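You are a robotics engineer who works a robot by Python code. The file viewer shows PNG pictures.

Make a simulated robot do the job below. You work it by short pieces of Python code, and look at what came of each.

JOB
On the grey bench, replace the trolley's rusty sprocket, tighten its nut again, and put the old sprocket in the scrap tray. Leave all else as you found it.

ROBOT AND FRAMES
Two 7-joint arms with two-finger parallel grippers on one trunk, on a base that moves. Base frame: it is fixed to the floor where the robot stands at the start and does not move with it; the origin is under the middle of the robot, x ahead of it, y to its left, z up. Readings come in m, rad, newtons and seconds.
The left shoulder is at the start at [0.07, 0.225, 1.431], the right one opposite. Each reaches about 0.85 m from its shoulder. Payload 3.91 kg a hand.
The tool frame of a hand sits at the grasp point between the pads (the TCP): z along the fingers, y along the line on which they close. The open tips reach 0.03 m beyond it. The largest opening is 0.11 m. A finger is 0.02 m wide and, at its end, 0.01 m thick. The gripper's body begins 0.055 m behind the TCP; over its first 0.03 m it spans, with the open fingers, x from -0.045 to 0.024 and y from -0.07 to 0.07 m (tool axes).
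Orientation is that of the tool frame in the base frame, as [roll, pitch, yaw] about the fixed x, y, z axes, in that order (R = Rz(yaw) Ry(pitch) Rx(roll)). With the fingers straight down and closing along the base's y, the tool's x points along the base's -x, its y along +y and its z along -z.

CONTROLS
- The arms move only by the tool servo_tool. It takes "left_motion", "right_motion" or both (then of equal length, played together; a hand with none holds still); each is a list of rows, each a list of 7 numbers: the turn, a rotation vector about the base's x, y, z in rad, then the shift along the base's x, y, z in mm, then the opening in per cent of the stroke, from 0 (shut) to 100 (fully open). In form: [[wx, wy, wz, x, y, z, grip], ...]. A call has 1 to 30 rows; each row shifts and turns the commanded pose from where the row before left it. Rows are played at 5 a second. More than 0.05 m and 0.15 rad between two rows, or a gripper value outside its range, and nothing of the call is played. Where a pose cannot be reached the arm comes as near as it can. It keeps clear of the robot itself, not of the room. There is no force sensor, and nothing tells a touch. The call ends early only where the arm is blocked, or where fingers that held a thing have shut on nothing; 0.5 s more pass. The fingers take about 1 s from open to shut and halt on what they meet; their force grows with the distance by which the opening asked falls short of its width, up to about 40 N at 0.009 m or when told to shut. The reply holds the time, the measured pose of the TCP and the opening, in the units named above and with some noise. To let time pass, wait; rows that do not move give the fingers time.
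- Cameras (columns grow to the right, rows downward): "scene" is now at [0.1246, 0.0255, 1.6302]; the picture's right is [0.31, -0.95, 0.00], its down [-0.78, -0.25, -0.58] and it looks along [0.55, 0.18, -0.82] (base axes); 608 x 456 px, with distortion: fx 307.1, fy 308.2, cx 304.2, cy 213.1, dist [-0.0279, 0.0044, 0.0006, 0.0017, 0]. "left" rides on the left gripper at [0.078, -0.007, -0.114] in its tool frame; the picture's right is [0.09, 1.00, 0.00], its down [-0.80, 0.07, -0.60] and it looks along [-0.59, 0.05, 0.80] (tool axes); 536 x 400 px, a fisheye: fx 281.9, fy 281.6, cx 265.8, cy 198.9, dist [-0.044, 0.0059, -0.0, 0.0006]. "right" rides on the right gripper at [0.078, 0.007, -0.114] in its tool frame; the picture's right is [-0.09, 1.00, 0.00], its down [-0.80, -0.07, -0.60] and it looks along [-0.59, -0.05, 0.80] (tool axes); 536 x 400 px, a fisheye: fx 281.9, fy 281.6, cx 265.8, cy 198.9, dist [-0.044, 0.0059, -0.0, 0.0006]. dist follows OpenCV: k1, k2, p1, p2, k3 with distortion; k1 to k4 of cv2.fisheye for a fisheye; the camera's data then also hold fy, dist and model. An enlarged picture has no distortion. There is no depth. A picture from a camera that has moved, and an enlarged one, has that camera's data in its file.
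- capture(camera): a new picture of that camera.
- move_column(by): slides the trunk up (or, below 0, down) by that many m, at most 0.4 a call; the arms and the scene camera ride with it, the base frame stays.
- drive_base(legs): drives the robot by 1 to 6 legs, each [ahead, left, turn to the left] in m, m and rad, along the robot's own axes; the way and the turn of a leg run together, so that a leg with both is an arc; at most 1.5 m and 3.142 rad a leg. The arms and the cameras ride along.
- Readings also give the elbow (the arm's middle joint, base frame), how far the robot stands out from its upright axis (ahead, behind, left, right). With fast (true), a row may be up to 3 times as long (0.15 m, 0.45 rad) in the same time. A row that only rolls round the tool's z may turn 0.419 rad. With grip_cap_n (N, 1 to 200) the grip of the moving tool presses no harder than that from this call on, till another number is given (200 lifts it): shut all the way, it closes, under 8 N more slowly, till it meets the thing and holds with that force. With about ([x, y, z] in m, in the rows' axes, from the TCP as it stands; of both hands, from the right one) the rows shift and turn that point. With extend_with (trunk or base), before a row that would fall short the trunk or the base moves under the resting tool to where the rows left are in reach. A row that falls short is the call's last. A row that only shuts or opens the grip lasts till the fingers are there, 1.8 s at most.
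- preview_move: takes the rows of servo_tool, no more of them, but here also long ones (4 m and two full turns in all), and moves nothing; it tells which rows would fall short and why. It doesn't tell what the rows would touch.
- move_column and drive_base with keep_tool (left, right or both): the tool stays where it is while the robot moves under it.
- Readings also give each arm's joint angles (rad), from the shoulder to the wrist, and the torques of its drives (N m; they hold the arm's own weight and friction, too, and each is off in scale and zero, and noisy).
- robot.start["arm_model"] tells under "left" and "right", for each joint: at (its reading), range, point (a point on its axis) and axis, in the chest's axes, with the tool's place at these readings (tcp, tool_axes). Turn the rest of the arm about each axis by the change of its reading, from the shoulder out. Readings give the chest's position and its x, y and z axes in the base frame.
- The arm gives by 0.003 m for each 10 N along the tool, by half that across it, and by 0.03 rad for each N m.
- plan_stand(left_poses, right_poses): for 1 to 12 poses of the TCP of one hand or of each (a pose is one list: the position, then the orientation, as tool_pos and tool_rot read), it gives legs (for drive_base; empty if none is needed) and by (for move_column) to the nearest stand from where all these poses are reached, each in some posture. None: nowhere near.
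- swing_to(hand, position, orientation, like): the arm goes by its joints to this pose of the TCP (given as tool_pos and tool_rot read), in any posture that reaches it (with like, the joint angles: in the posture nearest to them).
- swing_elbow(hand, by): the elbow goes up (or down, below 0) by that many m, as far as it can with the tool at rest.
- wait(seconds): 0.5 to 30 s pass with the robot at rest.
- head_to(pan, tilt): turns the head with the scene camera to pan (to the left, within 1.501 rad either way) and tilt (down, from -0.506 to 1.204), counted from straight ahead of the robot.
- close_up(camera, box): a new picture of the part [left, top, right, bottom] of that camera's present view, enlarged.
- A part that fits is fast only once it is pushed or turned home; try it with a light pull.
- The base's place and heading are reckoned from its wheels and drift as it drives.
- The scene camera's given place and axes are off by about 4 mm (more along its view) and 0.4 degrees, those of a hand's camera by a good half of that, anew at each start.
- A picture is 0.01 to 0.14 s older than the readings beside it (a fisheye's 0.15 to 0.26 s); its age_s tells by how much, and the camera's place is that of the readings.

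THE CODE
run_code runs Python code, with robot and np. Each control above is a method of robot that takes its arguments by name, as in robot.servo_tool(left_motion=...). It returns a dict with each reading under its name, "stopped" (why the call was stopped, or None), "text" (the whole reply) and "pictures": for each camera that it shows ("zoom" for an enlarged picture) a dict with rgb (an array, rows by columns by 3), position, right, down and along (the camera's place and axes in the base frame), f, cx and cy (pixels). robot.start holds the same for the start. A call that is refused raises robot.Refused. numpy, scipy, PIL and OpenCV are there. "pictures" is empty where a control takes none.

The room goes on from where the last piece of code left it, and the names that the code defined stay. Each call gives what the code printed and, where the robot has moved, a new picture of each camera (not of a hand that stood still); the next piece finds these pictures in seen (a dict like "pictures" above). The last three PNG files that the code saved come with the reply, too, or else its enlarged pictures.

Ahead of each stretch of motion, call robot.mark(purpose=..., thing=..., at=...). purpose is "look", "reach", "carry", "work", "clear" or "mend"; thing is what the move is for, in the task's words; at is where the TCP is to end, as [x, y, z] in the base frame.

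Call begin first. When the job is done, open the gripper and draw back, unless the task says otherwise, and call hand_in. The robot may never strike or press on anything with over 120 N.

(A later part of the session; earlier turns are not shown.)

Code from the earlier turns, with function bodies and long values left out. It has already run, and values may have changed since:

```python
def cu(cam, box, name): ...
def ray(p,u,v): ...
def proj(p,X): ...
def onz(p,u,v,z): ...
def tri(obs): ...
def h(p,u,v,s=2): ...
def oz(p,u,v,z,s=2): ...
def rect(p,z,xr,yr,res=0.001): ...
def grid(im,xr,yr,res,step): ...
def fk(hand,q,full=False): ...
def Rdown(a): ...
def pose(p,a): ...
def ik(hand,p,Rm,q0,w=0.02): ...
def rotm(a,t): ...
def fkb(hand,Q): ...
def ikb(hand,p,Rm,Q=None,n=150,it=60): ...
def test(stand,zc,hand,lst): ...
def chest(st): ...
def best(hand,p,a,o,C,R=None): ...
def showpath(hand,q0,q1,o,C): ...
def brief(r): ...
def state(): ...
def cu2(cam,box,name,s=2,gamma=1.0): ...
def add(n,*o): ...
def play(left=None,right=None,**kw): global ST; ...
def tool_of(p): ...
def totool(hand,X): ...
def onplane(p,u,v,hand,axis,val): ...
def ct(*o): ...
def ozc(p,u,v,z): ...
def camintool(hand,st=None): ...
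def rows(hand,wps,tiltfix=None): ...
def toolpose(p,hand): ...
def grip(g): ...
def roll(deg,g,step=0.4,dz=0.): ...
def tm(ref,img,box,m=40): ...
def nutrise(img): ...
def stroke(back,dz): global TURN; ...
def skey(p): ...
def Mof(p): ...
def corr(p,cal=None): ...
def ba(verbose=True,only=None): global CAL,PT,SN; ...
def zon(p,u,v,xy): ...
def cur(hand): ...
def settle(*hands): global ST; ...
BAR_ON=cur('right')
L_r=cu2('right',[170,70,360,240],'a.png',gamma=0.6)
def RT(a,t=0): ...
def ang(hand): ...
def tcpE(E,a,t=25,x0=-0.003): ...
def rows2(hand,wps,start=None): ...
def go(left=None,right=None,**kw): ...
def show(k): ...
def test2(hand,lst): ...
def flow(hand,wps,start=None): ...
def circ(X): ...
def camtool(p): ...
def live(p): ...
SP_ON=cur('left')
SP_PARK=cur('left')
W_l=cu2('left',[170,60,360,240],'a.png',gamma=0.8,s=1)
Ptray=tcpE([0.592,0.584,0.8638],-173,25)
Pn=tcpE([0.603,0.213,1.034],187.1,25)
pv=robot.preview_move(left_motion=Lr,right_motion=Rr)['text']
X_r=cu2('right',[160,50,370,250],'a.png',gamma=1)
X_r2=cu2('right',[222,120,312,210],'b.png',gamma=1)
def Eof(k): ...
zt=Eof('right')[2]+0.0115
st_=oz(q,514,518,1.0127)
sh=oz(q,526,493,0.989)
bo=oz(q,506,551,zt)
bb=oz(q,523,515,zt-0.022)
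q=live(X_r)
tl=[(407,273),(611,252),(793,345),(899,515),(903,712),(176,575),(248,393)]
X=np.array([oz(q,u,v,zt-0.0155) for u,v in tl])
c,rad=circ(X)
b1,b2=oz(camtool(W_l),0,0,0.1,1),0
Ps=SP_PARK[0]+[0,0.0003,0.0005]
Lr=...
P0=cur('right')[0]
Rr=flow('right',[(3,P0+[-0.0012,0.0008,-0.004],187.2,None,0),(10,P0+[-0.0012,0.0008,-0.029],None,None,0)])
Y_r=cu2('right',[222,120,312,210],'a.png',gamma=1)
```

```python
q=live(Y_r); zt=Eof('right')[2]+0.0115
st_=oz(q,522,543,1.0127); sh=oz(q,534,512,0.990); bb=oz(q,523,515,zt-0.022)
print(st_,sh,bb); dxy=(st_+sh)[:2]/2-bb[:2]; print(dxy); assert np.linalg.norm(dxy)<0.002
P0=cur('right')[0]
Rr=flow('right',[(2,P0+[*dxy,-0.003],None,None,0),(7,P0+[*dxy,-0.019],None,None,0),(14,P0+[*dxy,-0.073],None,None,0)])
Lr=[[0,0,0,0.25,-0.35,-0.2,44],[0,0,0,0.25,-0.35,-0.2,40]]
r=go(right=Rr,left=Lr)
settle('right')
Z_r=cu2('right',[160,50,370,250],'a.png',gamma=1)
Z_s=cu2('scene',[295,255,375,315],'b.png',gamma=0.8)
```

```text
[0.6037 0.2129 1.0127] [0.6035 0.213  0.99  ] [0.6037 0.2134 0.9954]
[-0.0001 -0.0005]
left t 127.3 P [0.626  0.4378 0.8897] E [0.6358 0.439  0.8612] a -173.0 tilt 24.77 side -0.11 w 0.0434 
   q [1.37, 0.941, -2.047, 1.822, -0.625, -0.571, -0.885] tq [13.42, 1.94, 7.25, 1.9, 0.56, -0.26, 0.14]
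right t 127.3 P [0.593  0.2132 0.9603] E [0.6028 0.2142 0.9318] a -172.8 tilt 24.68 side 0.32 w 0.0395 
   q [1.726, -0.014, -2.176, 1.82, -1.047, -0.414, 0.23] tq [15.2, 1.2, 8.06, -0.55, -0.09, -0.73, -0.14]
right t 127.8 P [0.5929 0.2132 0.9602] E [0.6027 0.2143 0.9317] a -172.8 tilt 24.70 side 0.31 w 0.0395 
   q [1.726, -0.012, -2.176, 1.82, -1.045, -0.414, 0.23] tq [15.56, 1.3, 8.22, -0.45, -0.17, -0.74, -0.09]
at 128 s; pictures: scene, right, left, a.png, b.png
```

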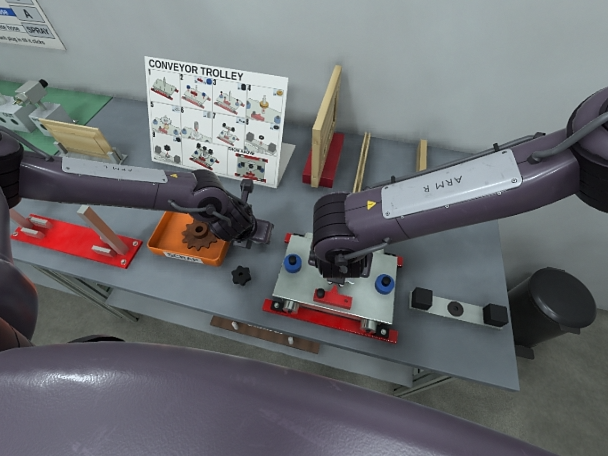

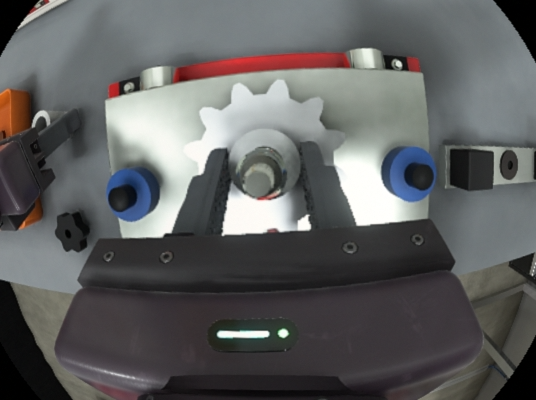

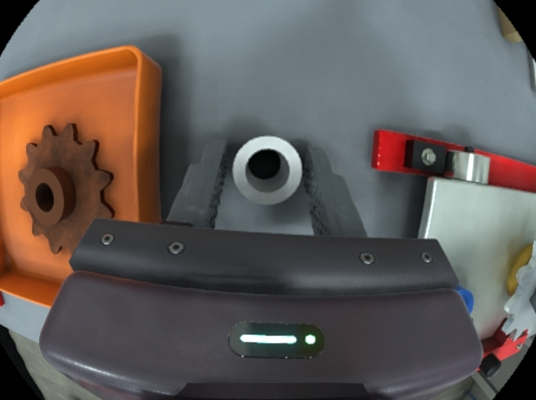

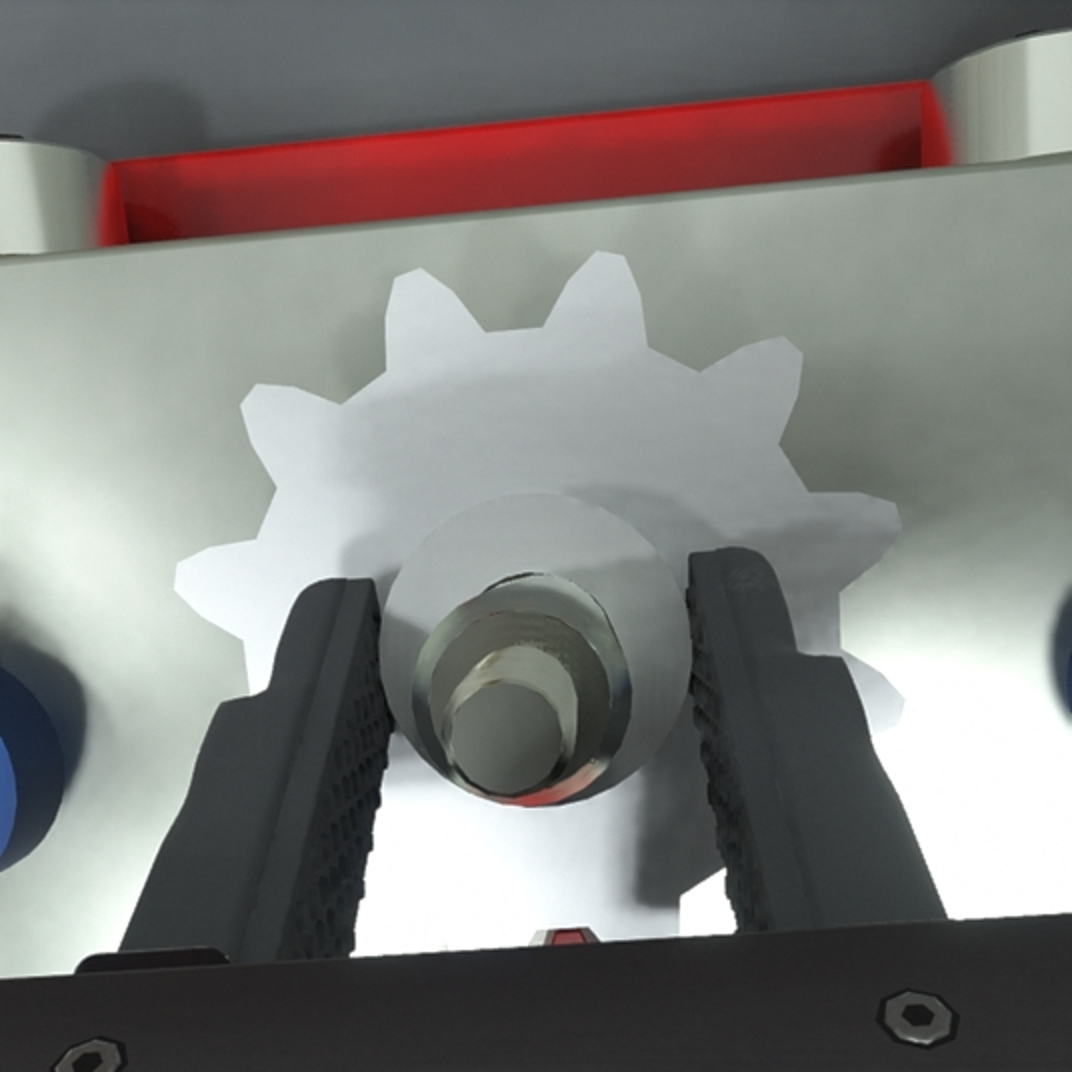

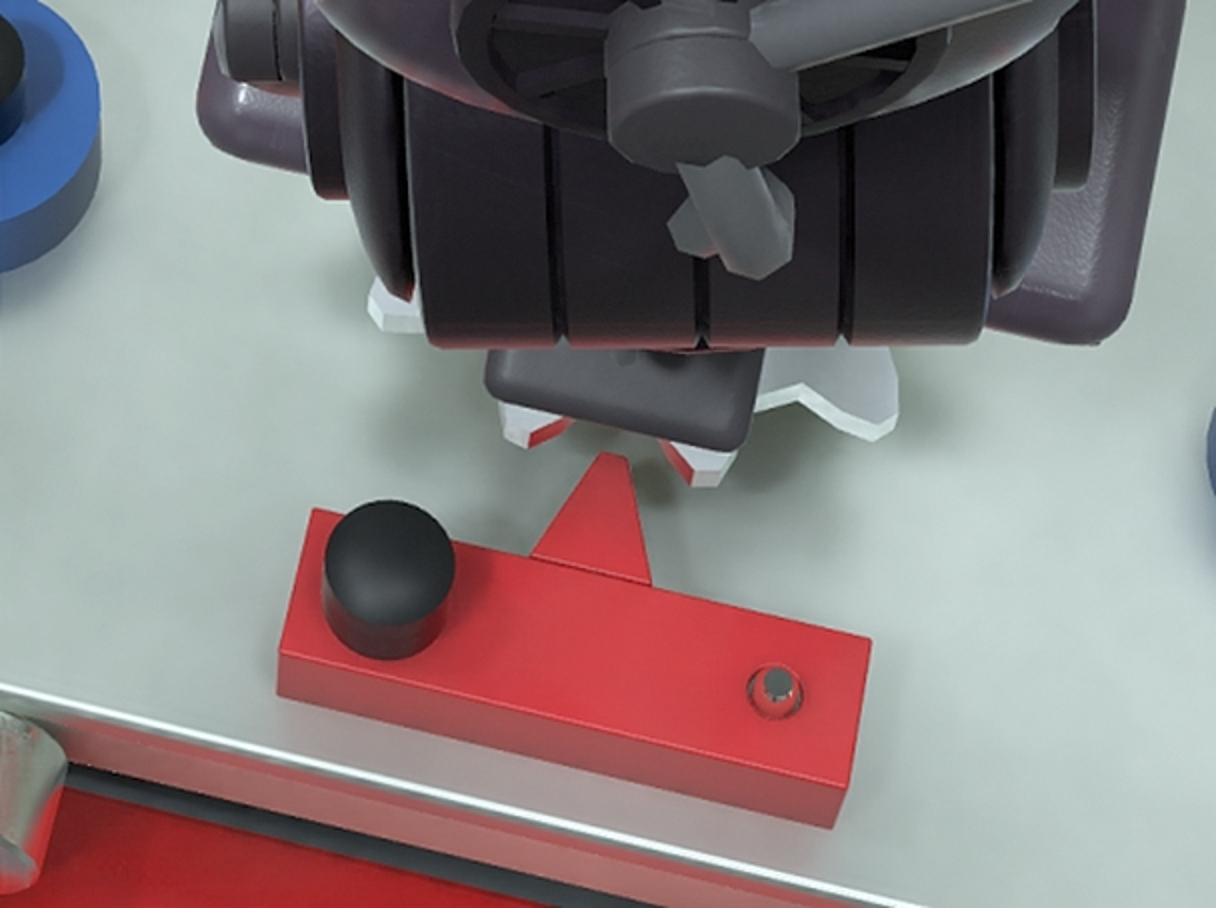

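```python
robot.mark(purpose='work', thing='new sprocket', at=list(tcpE([0.603,0.213,0.9205],187.2,25)))
r=play(right=[[0,0,0,0,-0.1,z,0] for z in (-3,-4,-3,-2.5,-1.5,0)],left=[[0,0,0,0,0,z,g] for z,g in ((0.4,37),(0.4,33),(0,25),(0,15),(0,0),(0,0))])
settle('left','right')
Z_r=cu2('right',[160,50,370,250],'a.png',gamma=1,s=1)
Z_s=cu2('scene',[295,255,375,315],'b.png',gamma=0.8,s=1)
Z_l=cu2('left',[440,220,536,380],'c.png',gamma=0.8,s=1)
```

```text
left t 129.3 P [0.6265 0.4374 0.8926] E [0.6364 0.4386 0.8641] a -173.1 tilt 25.02 side -0.01 w 0.0308 
   q [1.37, 0.944, -2.046, 1.824, -0.625, -0.569, -0.887] tq [14.28, 2.04, 7.13, 2.04, 0.54, -0.21, 0.14]
right t 129.3 P [0.593  0.213  0.9495] E [0.6028 0.2142 0.921 ] a -172.9 tilt 24.83 side 0.06 w 0.0395 
   q [1.7, -0.016, -2.196, 1.799, -1.021, -0.435, 0.213] tq [12.81, 0.92, 5.94, 0.41, -0.02, -0.03, -0.16]
left t 129.8 P [0.6266 0.4373 0.8928] E [0.6365 0.4385 0.8643] a -173.1 tilt 25.00 side -0.02 w 0.0308 
   q [1.37, 0.944, -2.046, 1.824, -0.625, -0.569, -0.885] tq [14.0, 2.12, 7.4, 1.56, 0.66, -0.29, 0.11]
right t 129.8 P [0.5931 0.2131 0.9495] E [0.6029 0.2143 0.921 ] a -172.9 tilt 24.82 side 0.07 w 0.0395 
   q [1.7, -0.016, -2.196, 1.799, -1.021, -0.435, 0.213] tq [12.45, 0.77, 5.94, 0.12, -0.09, -0.04, -0.13]
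at 130 s; pictures: scene, right, left, a.png, b.png, c.png
```

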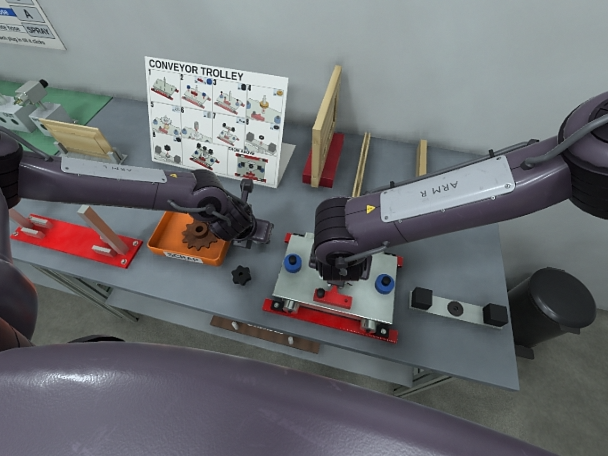

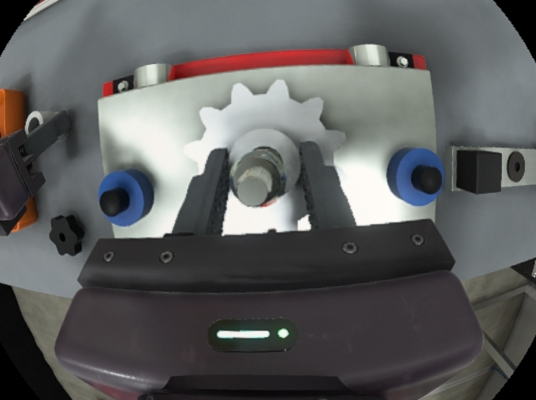

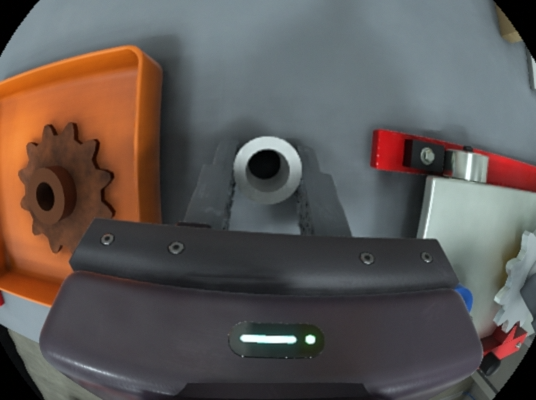

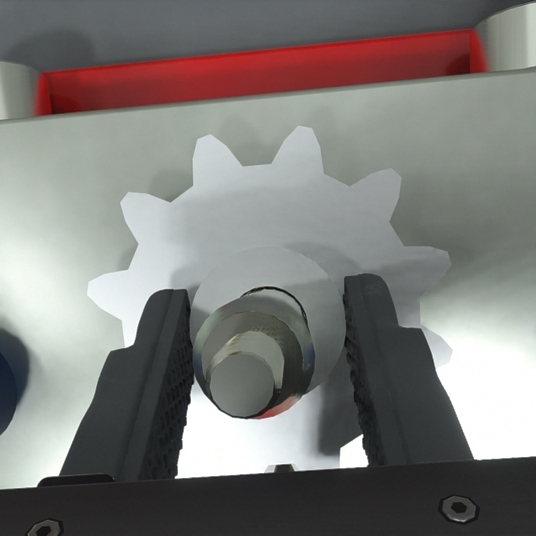

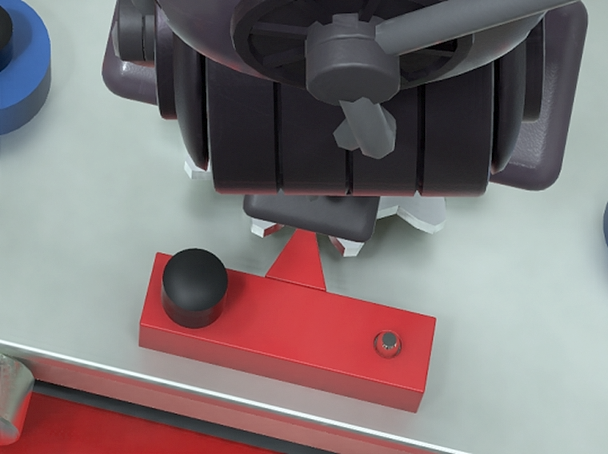

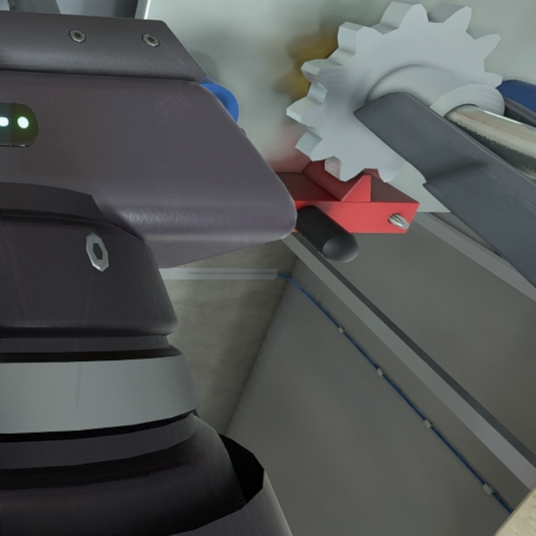

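```python
robot.mark(purpose='clear', thing='new sprocket', at=[0.593,0.213,1.06])
r=play(right=[[0,0,0,0,0,2.8,0],[0,0,0,0,0,0,54]])
P0=cur('right')[0]; Pb=np.array([0.6207,-0.0570,0.897])
Rr=flow('right',[(7,P0+[0,0,0.113],None,None,54),(15,[0.612,-0.005,1.035],128,8,54),(19,[Pb[0],Pb[1],0.955],100,1,54),(23,Pb,97.2,0,54)])
P0=cur('left')[0]; Pl=tcpE([0.6031,0.213,1.036],-173,25,-0.005)
Lr=flow('left',[(7,P0+[0,0,0.10],None,None,0),(12,[0.62,0.405,1.062],None,None,0),(21,Pl+[0.001,0.005,0.006],None,None,0),(23,Pl,None,None,0)])
pv=robot.preview_move(left_motion=Lr,right_motion=Rr)['text'];print(pv); assert 'every row' in pv
robot.mark(purpose='carry', thing='spacer', at=list(SP_ON[0]))
r=go(left=Lr,right=Rr)
settle('left','right')
A2_l=cu2('left',[222,125,312,215],'a.png',gamma=0.9)
A2_r=cu2('right',[170,70,360,240],'b.png',gamma=0.7)
A2_s=cu2('scene',[290,230,390,305],'c.png',gamma=1,s=1)
```

```text
right t 130.7 P [0.5928 0.2113 0.9509] E [0.6025 0.2125 0.9224] a -172.8 tilt 24.68 side 0.07 w 0.0596 
   q [1.702, -0.014, -2.196, 1.803, -1.023, -0.435, 0.216] tq [13.88, 0.37, 6.7, -0.5, -0.21, -0.25, -0.14]
Traceback (most recent call last):
  File "code59", line 4, in <module>
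    Rr=flow('right',[(7,P0+[0,0,0.113],None,None,54),(15,[0.612,-0.005,1.035],128,8,54),(19,[Pb[0],Pb[1],0.955],100,1,54),(23,Pb,97.2,0,54)])
  File "code44", line 12, in flow
    assert mw<0.15 and mp<50,(hand,mw,mp)
           ^^^^^^^^^^^^^^^^^
AssertionError: ('right', np.float64(0.17821896364141546), np.float64(37.17324470926166))
at 131 s; pictures: scene, right
```

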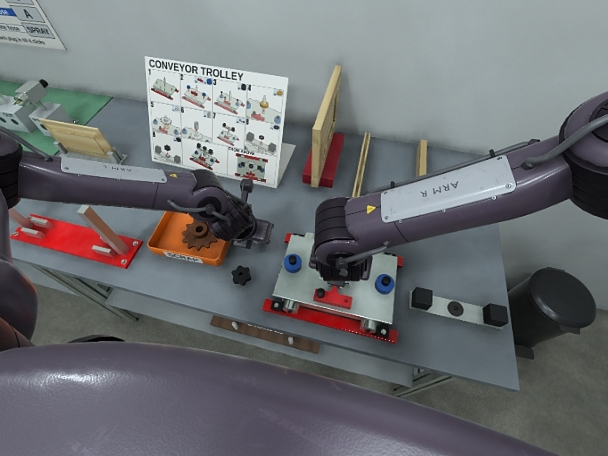

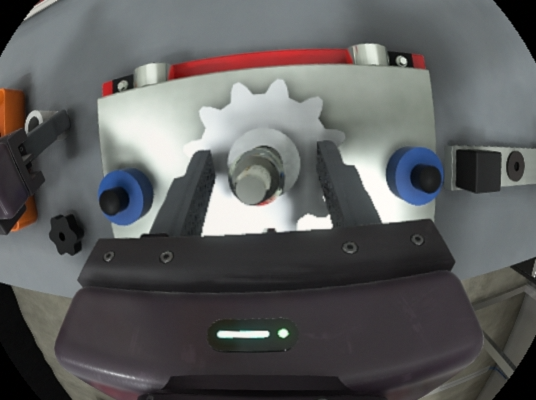

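```python
P0=cur('right')[0]
Rr=flow('right',[(7,P0+[0,0,0.113],None,None,54),(10,[0.598,0.16,1.062],172,21,54),(17,[0.615,-0.025,1.025],123,7,54),(20,[Pb[0],Pb[1],0.96],103,1.5,54),(24,Pb,97.2,0,54)])
P0=cur('left')[0]; Pl=tcpE([0.6031,0.213,1.036],-173,25,-0.005)
Lr=flow('left',[(8,P0+[0,0,0.10],None,None,0),(13,[0.62,0.405,1.062],None,None,0),(22,Pl+[0.001,0.005,0.006],None,None,0),(24,Pl,None,None,0)])
pv=robot.preview_move(left_motion=Lr,right_motion=Rr)['text'];print(pv); assert 'every row' in pv
robot.mark(purpose='carry', thing='spacer', at=list(SP_ON[0]))
r=go(left=Lr,right=Rr)
settle('left','right')
A2_l=cu2('left',[222,125,312,215],'a.png',gamma=0.9)
A2_r=cu2('right',[170,70,360,240],'b.png',gamma=0.7)
A2_s=cu2('scene',[290,230,390,305],'c.png',gamma=1,s=1)
```

```text
every row is in reach
left t 136.7 P [0.5934 0.2119 1.0647] E [0.6032 0.2131 1.0362] a -173.0 tilt 24.89 side -0.03 w 0.0308 
   q [1.927, 0.215, -2.004, 2.063, -1.204, -0.279, 0.244] tq [14.97, 1.68, 6.82, -1.72, -0.34, -0.32, 0.12]
right t 136.7 P [ 0.621  -0.0583  0.8948] E [ 0.6205 -0.0552  0.8649] a 97.5 tilt -0.29 side 0.20 w 0.0596 
   q [1.543, 0.857, -2.162, 1.777, -0.97, -0.136, 0.871] tq [12.85, -0.16, 6.98, 0.94, -0.09, 0.15, -0.09]
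left t 137.2 P [0.5935 0.2117 1.0649] E [0.6033 0.213  1.0364] a -173.0 tilt 24.88 side -0.03 w 0.0308 
   q [1.929, 0.215, -2.004, 2.063, -1.206, -0.279, 0.246] tq [14.42, 2.88, 6.75, -1.27, -0.18, -0.46, 0.1]
right t 137.2 P [ 0.6209 -0.0585  0.8946] E [ 0.6204 -0.0554  0.8646] a 97.5 tilt -0.31 side 0.20 w 0.0596 
   q [1.543, 0.857, -2.162, 1.777, -0.97, -0.136, 0.871] tq [13.2, 0.17, 6.95, 1.19, -0.03, 0.09, -0.07]
at 137 s; pictures: scene, right, left, a.png, b.png, c.png
```

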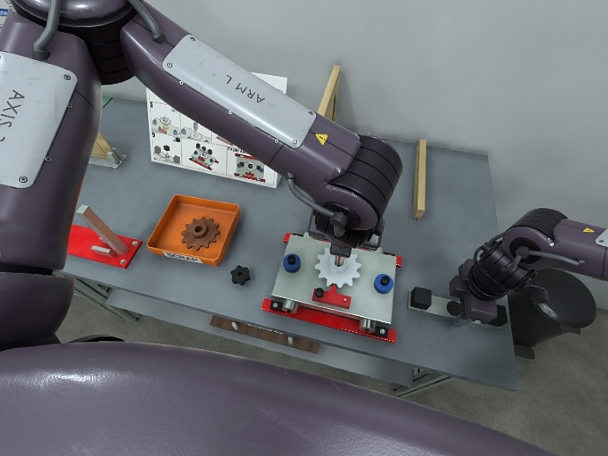

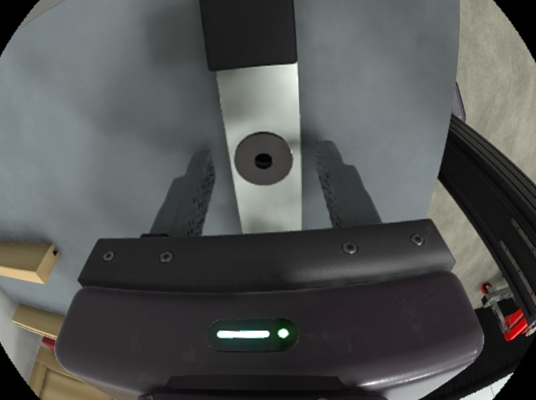

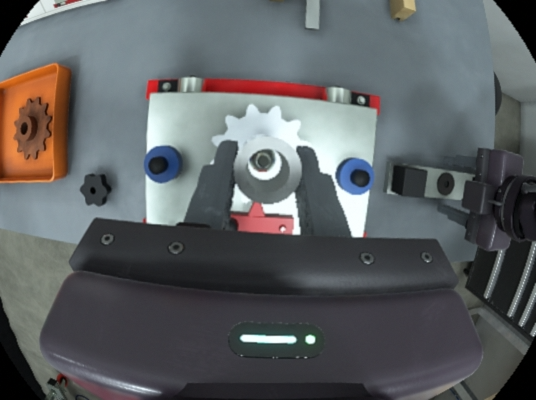

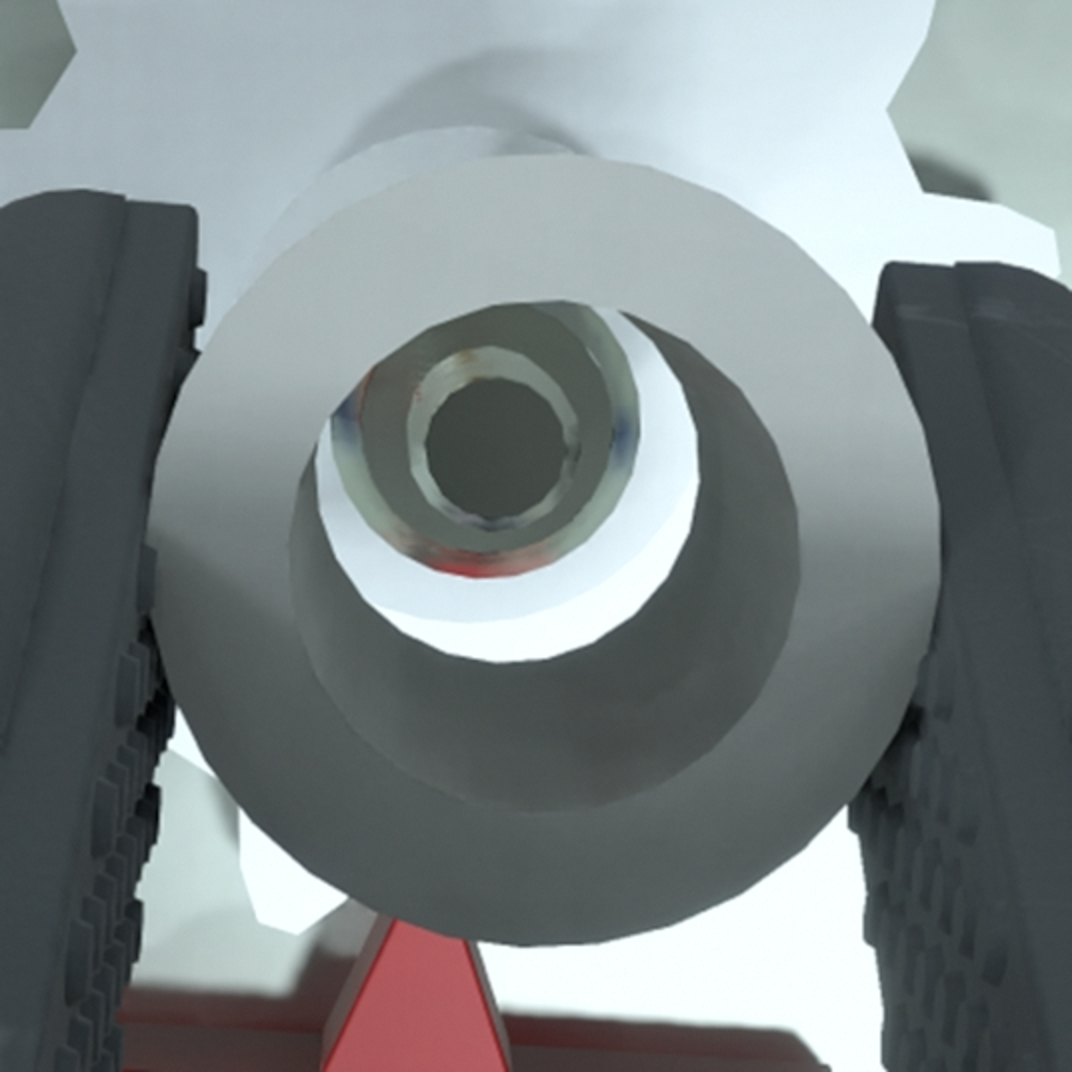

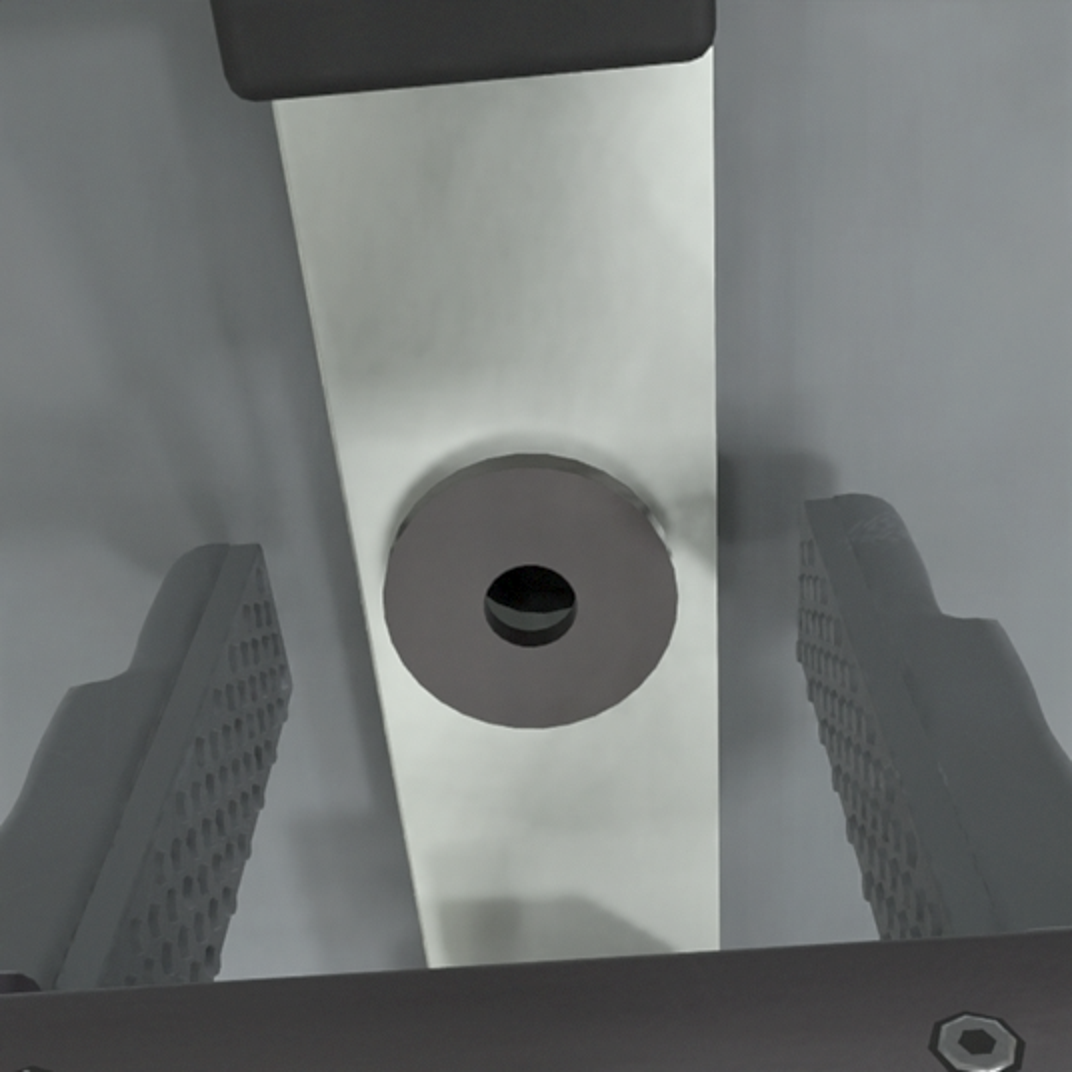

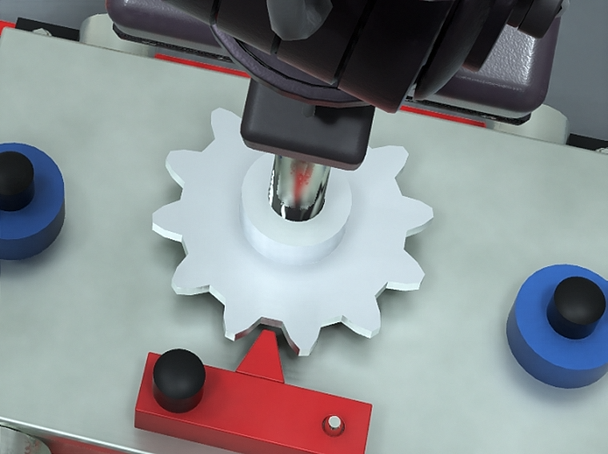

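```python
q=live(A2_l); zb=Eof('left')[2]-0.013
st_=oz(q,496,448,1.0127); sh=oz(q,486,424,0.989); bb=oz(q,508,470,zb); bt=oz(q,545,555,zb+0.046)
print(st_,sh,bb,bt); dxy=(st_+sh)[:2]/2-bb[:2]; print(dxy); assert np.linalg.norm(dxy)<0.002
wb=oz(live(A2_r),531,606,0.8675); print('washer',wb)
P0=cur('left')[0]
Lr=flow('left',[(5,P0+[*dxy,-0.028],None,None,0),(9,P0+[*dxy,-0.042],None,None,0),(16,P0+[*dxy,-0.0935],None,None,0)])
Rr=flow('right',[(6,[wb[0]-0.0003,wb[1]+0.0005,0.8825],97.1,None,46)])
r=go(left=Lr,right=Rr)
settle('left','right')
B2_l=cu2('left',[170,60,360,240],'a.png',gamma=0.9,s=1)
B2_r=cu2('right',[170,70,360,240],'b.png',gamma=0.7,s=1)
```

```text
[0.6025 0.213  1.0127] [0.6024 0.213  0.989 ] [0.6022 0.2126 1.0234] [0.6023 0.2126 1.0694]
[0.0003 0.0004]
washer [ 0.6211 -0.0585  0.8675]
left t 141.0 P [0.5942 0.2133 0.974 ] E [0.6041 0.2146 0.9455] a -173.1 tilt 24.98 side -0.08 w 0.0308 
   q [1.749, 0.138, -2.166, 1.934, -1.056, -0.459, 0.185] tq [12.41, 1.42, 5.3, 0.03, 0.34, 0.07, 0.11]
right t 141.0 P [ 0.6205 -0.0554  0.8847] E [ 0.6201 -0.0524  0.8547] a 97.2 tilt -0.02 side 0.04 w 0.0499 
   q [1.513, 0.845, -2.162, 1.756, -0.948, -0.148, 0.867] tq [13.42, 0.86, 6.83, 1.28, -0.1, 0.16, -0.09]
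left t 141.5 P [0.5942 0.2133 0.9741] E [0.604  0.2146 0.9456] a -173.1 tilt 24.98 side -0.08 w 0.0308 
   q [1.749, 0.138, -2.166, 1.934, -1.056, -0.459, 0.185] tq [12.39, 1.19, 5.3, 0.17, 0.34, 0.17, 0.12]
right t 141.5 P [ 0.6203 -0.0554  0.8846] E [ 0.6199 -0.0524  0.8546] a 97.2 tilt -0.01 side 0.04 w 0.0499 
   q [1.513, 0.845, -2.162, 1.756, -0.948, -0.148, 0.867] tq [13.15, 0.55, 6.85, 1.22, -0.03, 0.11, -0.11]
at 142 s; pictures: scene, right, left, a.png, b.png
```

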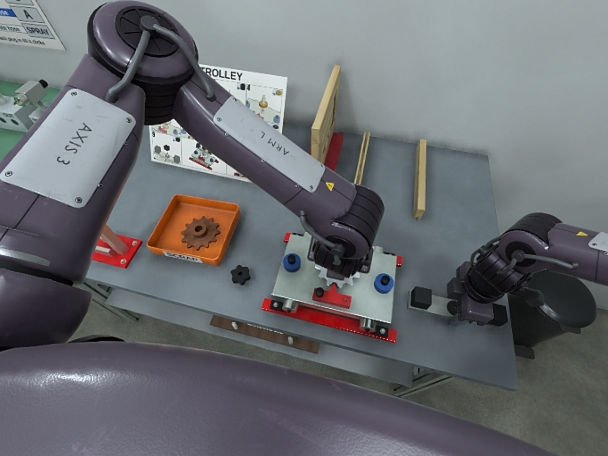

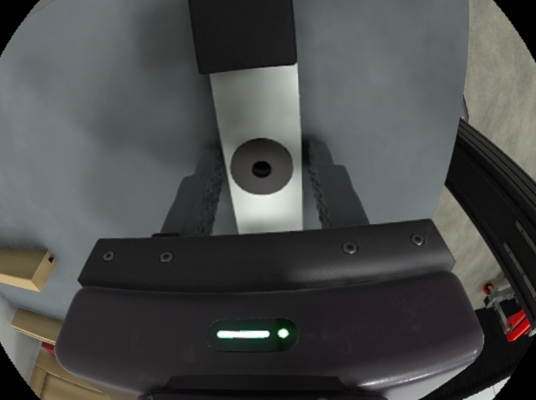

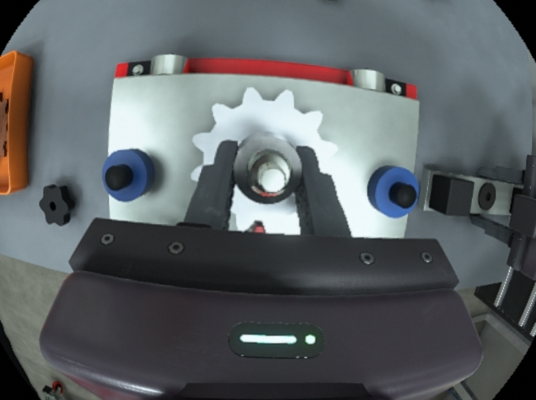

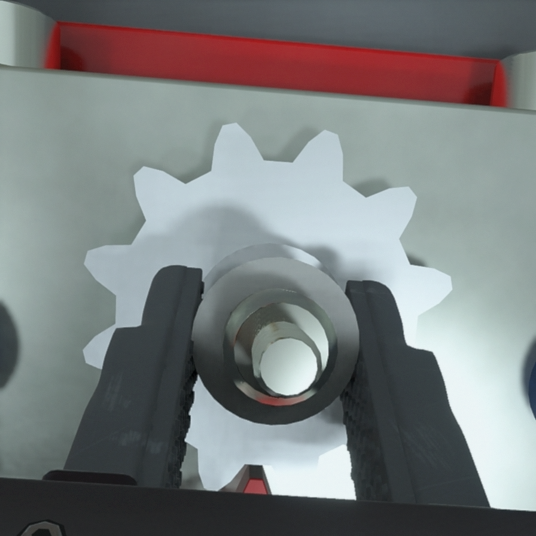

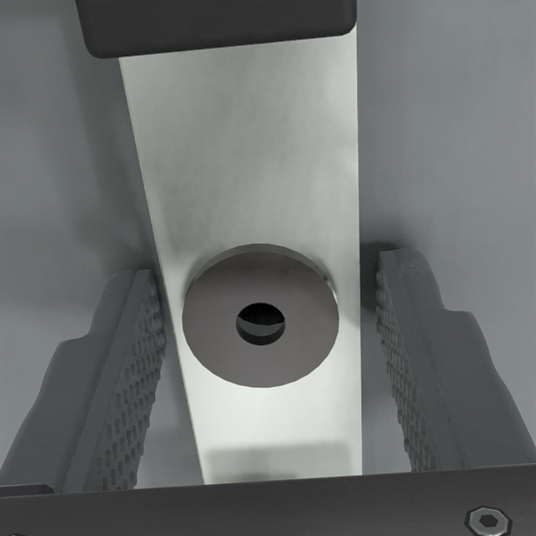

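```python
robot.mark(purpose='reach', thing='crossbar', at=[0.6209,-0.056,0.883])
r=play(left=[[0,0,0,0,0,2.2,0],[0,0,0,0,0,0,30],[0,0,0,0,0,0,54]],right=[[0,0,0,0.6,-0.5,-1.3,43],[0,0,0,0,0,0,38],[0,0,0,0,0,0,0]])
settle('right')
C2_r=cu2('right',[170,70,360,240],'a.png',gamma=0.6)
print(tm(L_r,C2_r,(180,245,350,400)),tm(L_r,C2_r,(70,20,380,90),18))
```

```text
left t 143.1 P [0.5935 0.2114 0.974 ] E [0.6033 0.2127 0.9455] a -173.1 tilt 24.87 side -0.20 w 0.0588 
   q [1.749, 0.136, -2.164, 1.934, -1.058, -0.456, 0.185] tq [14.96, 1.91, 6.63, -0.01, -0.2, -0.38, 0.09]
right t 143.1 P [ 0.6205 -0.0573  0.8839] E [ 0.62   -0.0542  0.8539] a 97.3 tilt -0.22 side 0.17 w 0.0415 
   q [1.513, 0.845, -2.162, 1.752, -0.948, -0.145, 0.864] tq [13.53, 0.16, 6.94, 1.16, -0.01, 0.08, -0.14]
right t 143.6 P [ 0.6204 -0.0572  0.884 ] E [ 0.6199 -0.0541  0.854 ] a 97.3 tilt -0.22 side 0.16 w 0.0415 
   q [1.513, 0.845, -2.162, 1.752, -0.948, -0.145, 0.864] tq [13.44, 0.09, 6.97, 1.02, 0.0, 0.14, -0.18]
(array([0.6978, 0.2053], dtype=float32), 0.7089606523513794) (array([-0.0939,  1.6251], dtype=float32), 0.8690064549446106)
at 144 s; pictures: scene, right, left, a.png
```

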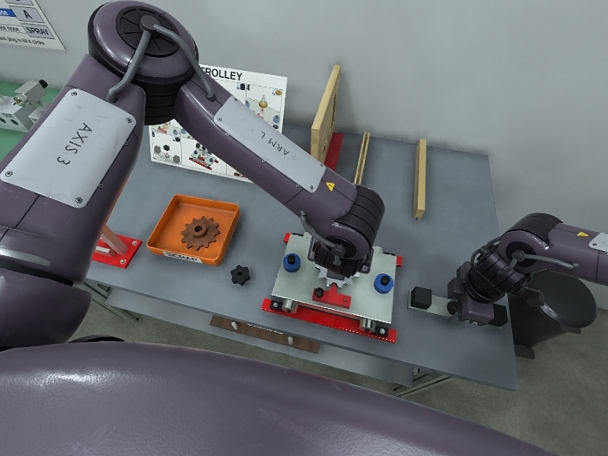

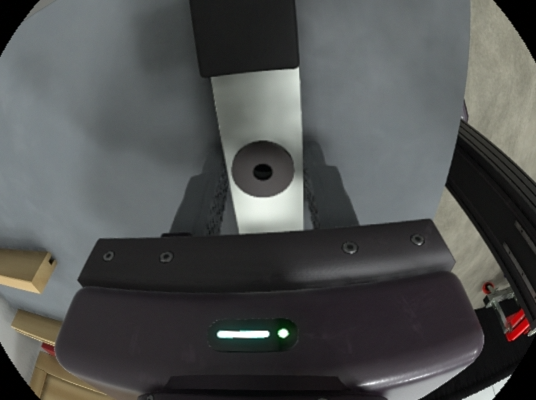

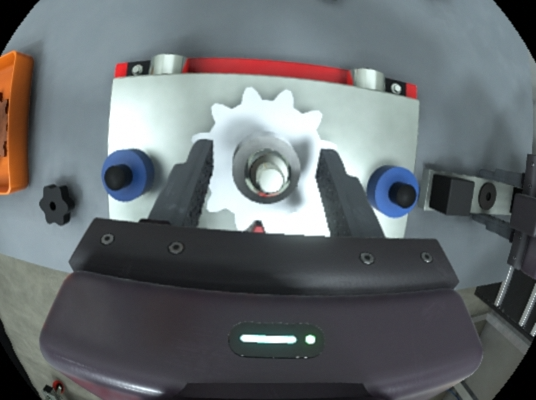

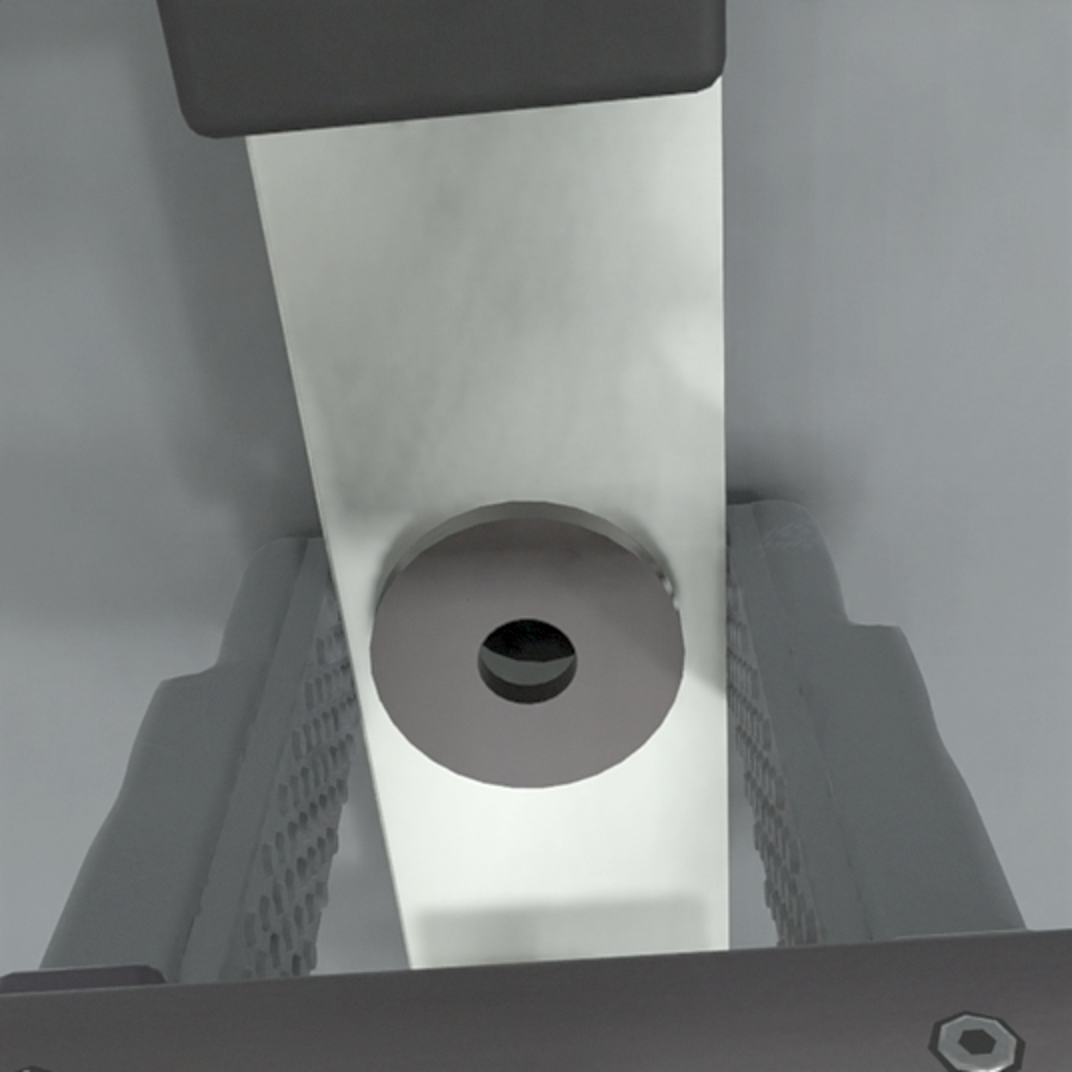

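```python
P0=cur('left')[0]; Pn=np.array([0.5188,0.4258,0.92])
Lr=flow('left',[(5,P0+[0,0,0.088],None,None,54),(8,[0.585,0.265,1.062],-159,22.7,54),(16,[0.527,0.41,1.035],-98,12.5,54),(24,[Pn[0],Pn[1],0.945],-37,2.3,54),(27,Pn,-23,0,54)])
P0=cur('right')[0]; Pb=np.array([0.6020,0.2140,1.056])
Rr=flow('right',[(9,P0+[-0.001,0.006,0.12],None,None,0),(15,[0.613,0.035,1.062],None,None,0),(24,Pb+[0,-0.008,0.005],97.2,None,0),(27,Pb,97.2,None,0)])
pv=robot.preview_move(left_motion=Lr,right_motion=Rr)['text'];print(pv); assert 'every row' in pv
robot.mark(purpose='carry', thing='crossbar', at=list(BAR_ON[0]))
r=go(left=Lr,right=Rr)
settle('left','right')
D2_r=cu2('right',[170,70,360,240],'a.png',gamma=0.6)
D2_l=cu2('left',[170,80,360,240],'b.png',gamma=0.6)
D2_s=cu2('scene',[278,190,418,295],'c.png',gamma=0.7,s=1)
```

```text
every row is in reach
left t 150.0 P [0.5202 0.4267 0.919 ] E [0.5228 0.4254 0.889 ] a -23.4 tilt 0.17 side -0.19 w 0.0588 
   q [1.583, 0.941, -2.159, 1.977, -1.026, -0.213, 2.021] tq [12.59, 0.71, 6.79, 2.08, -0.11, -0.07, 0.12]
right t 150.0 P [0.6021 0.2153 1.0536] E [0.6016 0.2183 1.0236] a 97.3 tilt -0.11 side 0.13 w 0.0415 
   q [1.819, 0.136, -1.925, 1.665, -1.225, 0.215, 1.515] tq [16.31, 1.97, 9.01, -1.58, 0.02, 0.01, -0.13]
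left t 150.5 P [0.5202 0.4269 0.9191] E [0.5229 0.4256 0.8891] a -23.5 tilt 0.17 side -0.20 w 0.0588 
   q [1.583, 0.941, -2.159, 1.979, -1.026, -0.213, 2.019] tq [12.64, 1.38, 6.56, 1.58, -0.01, 0.05, 0.15]
right t 150.5 P [0.602  0.2154 1.0534] E [0.6015 0.2184 1.0234] a 97.3 tilt -0.11 side 0.14 w 0.0415 
   q [1.819, 0.136, -1.925, 1.663, -1.225, 0.215, 1.515] tq [16.54, 1.32, 8.96, -1.93, -0.05, 0.11, -0.11]
at 151 s; pictures: scene, right, left, a.png, b.png, c.png
```

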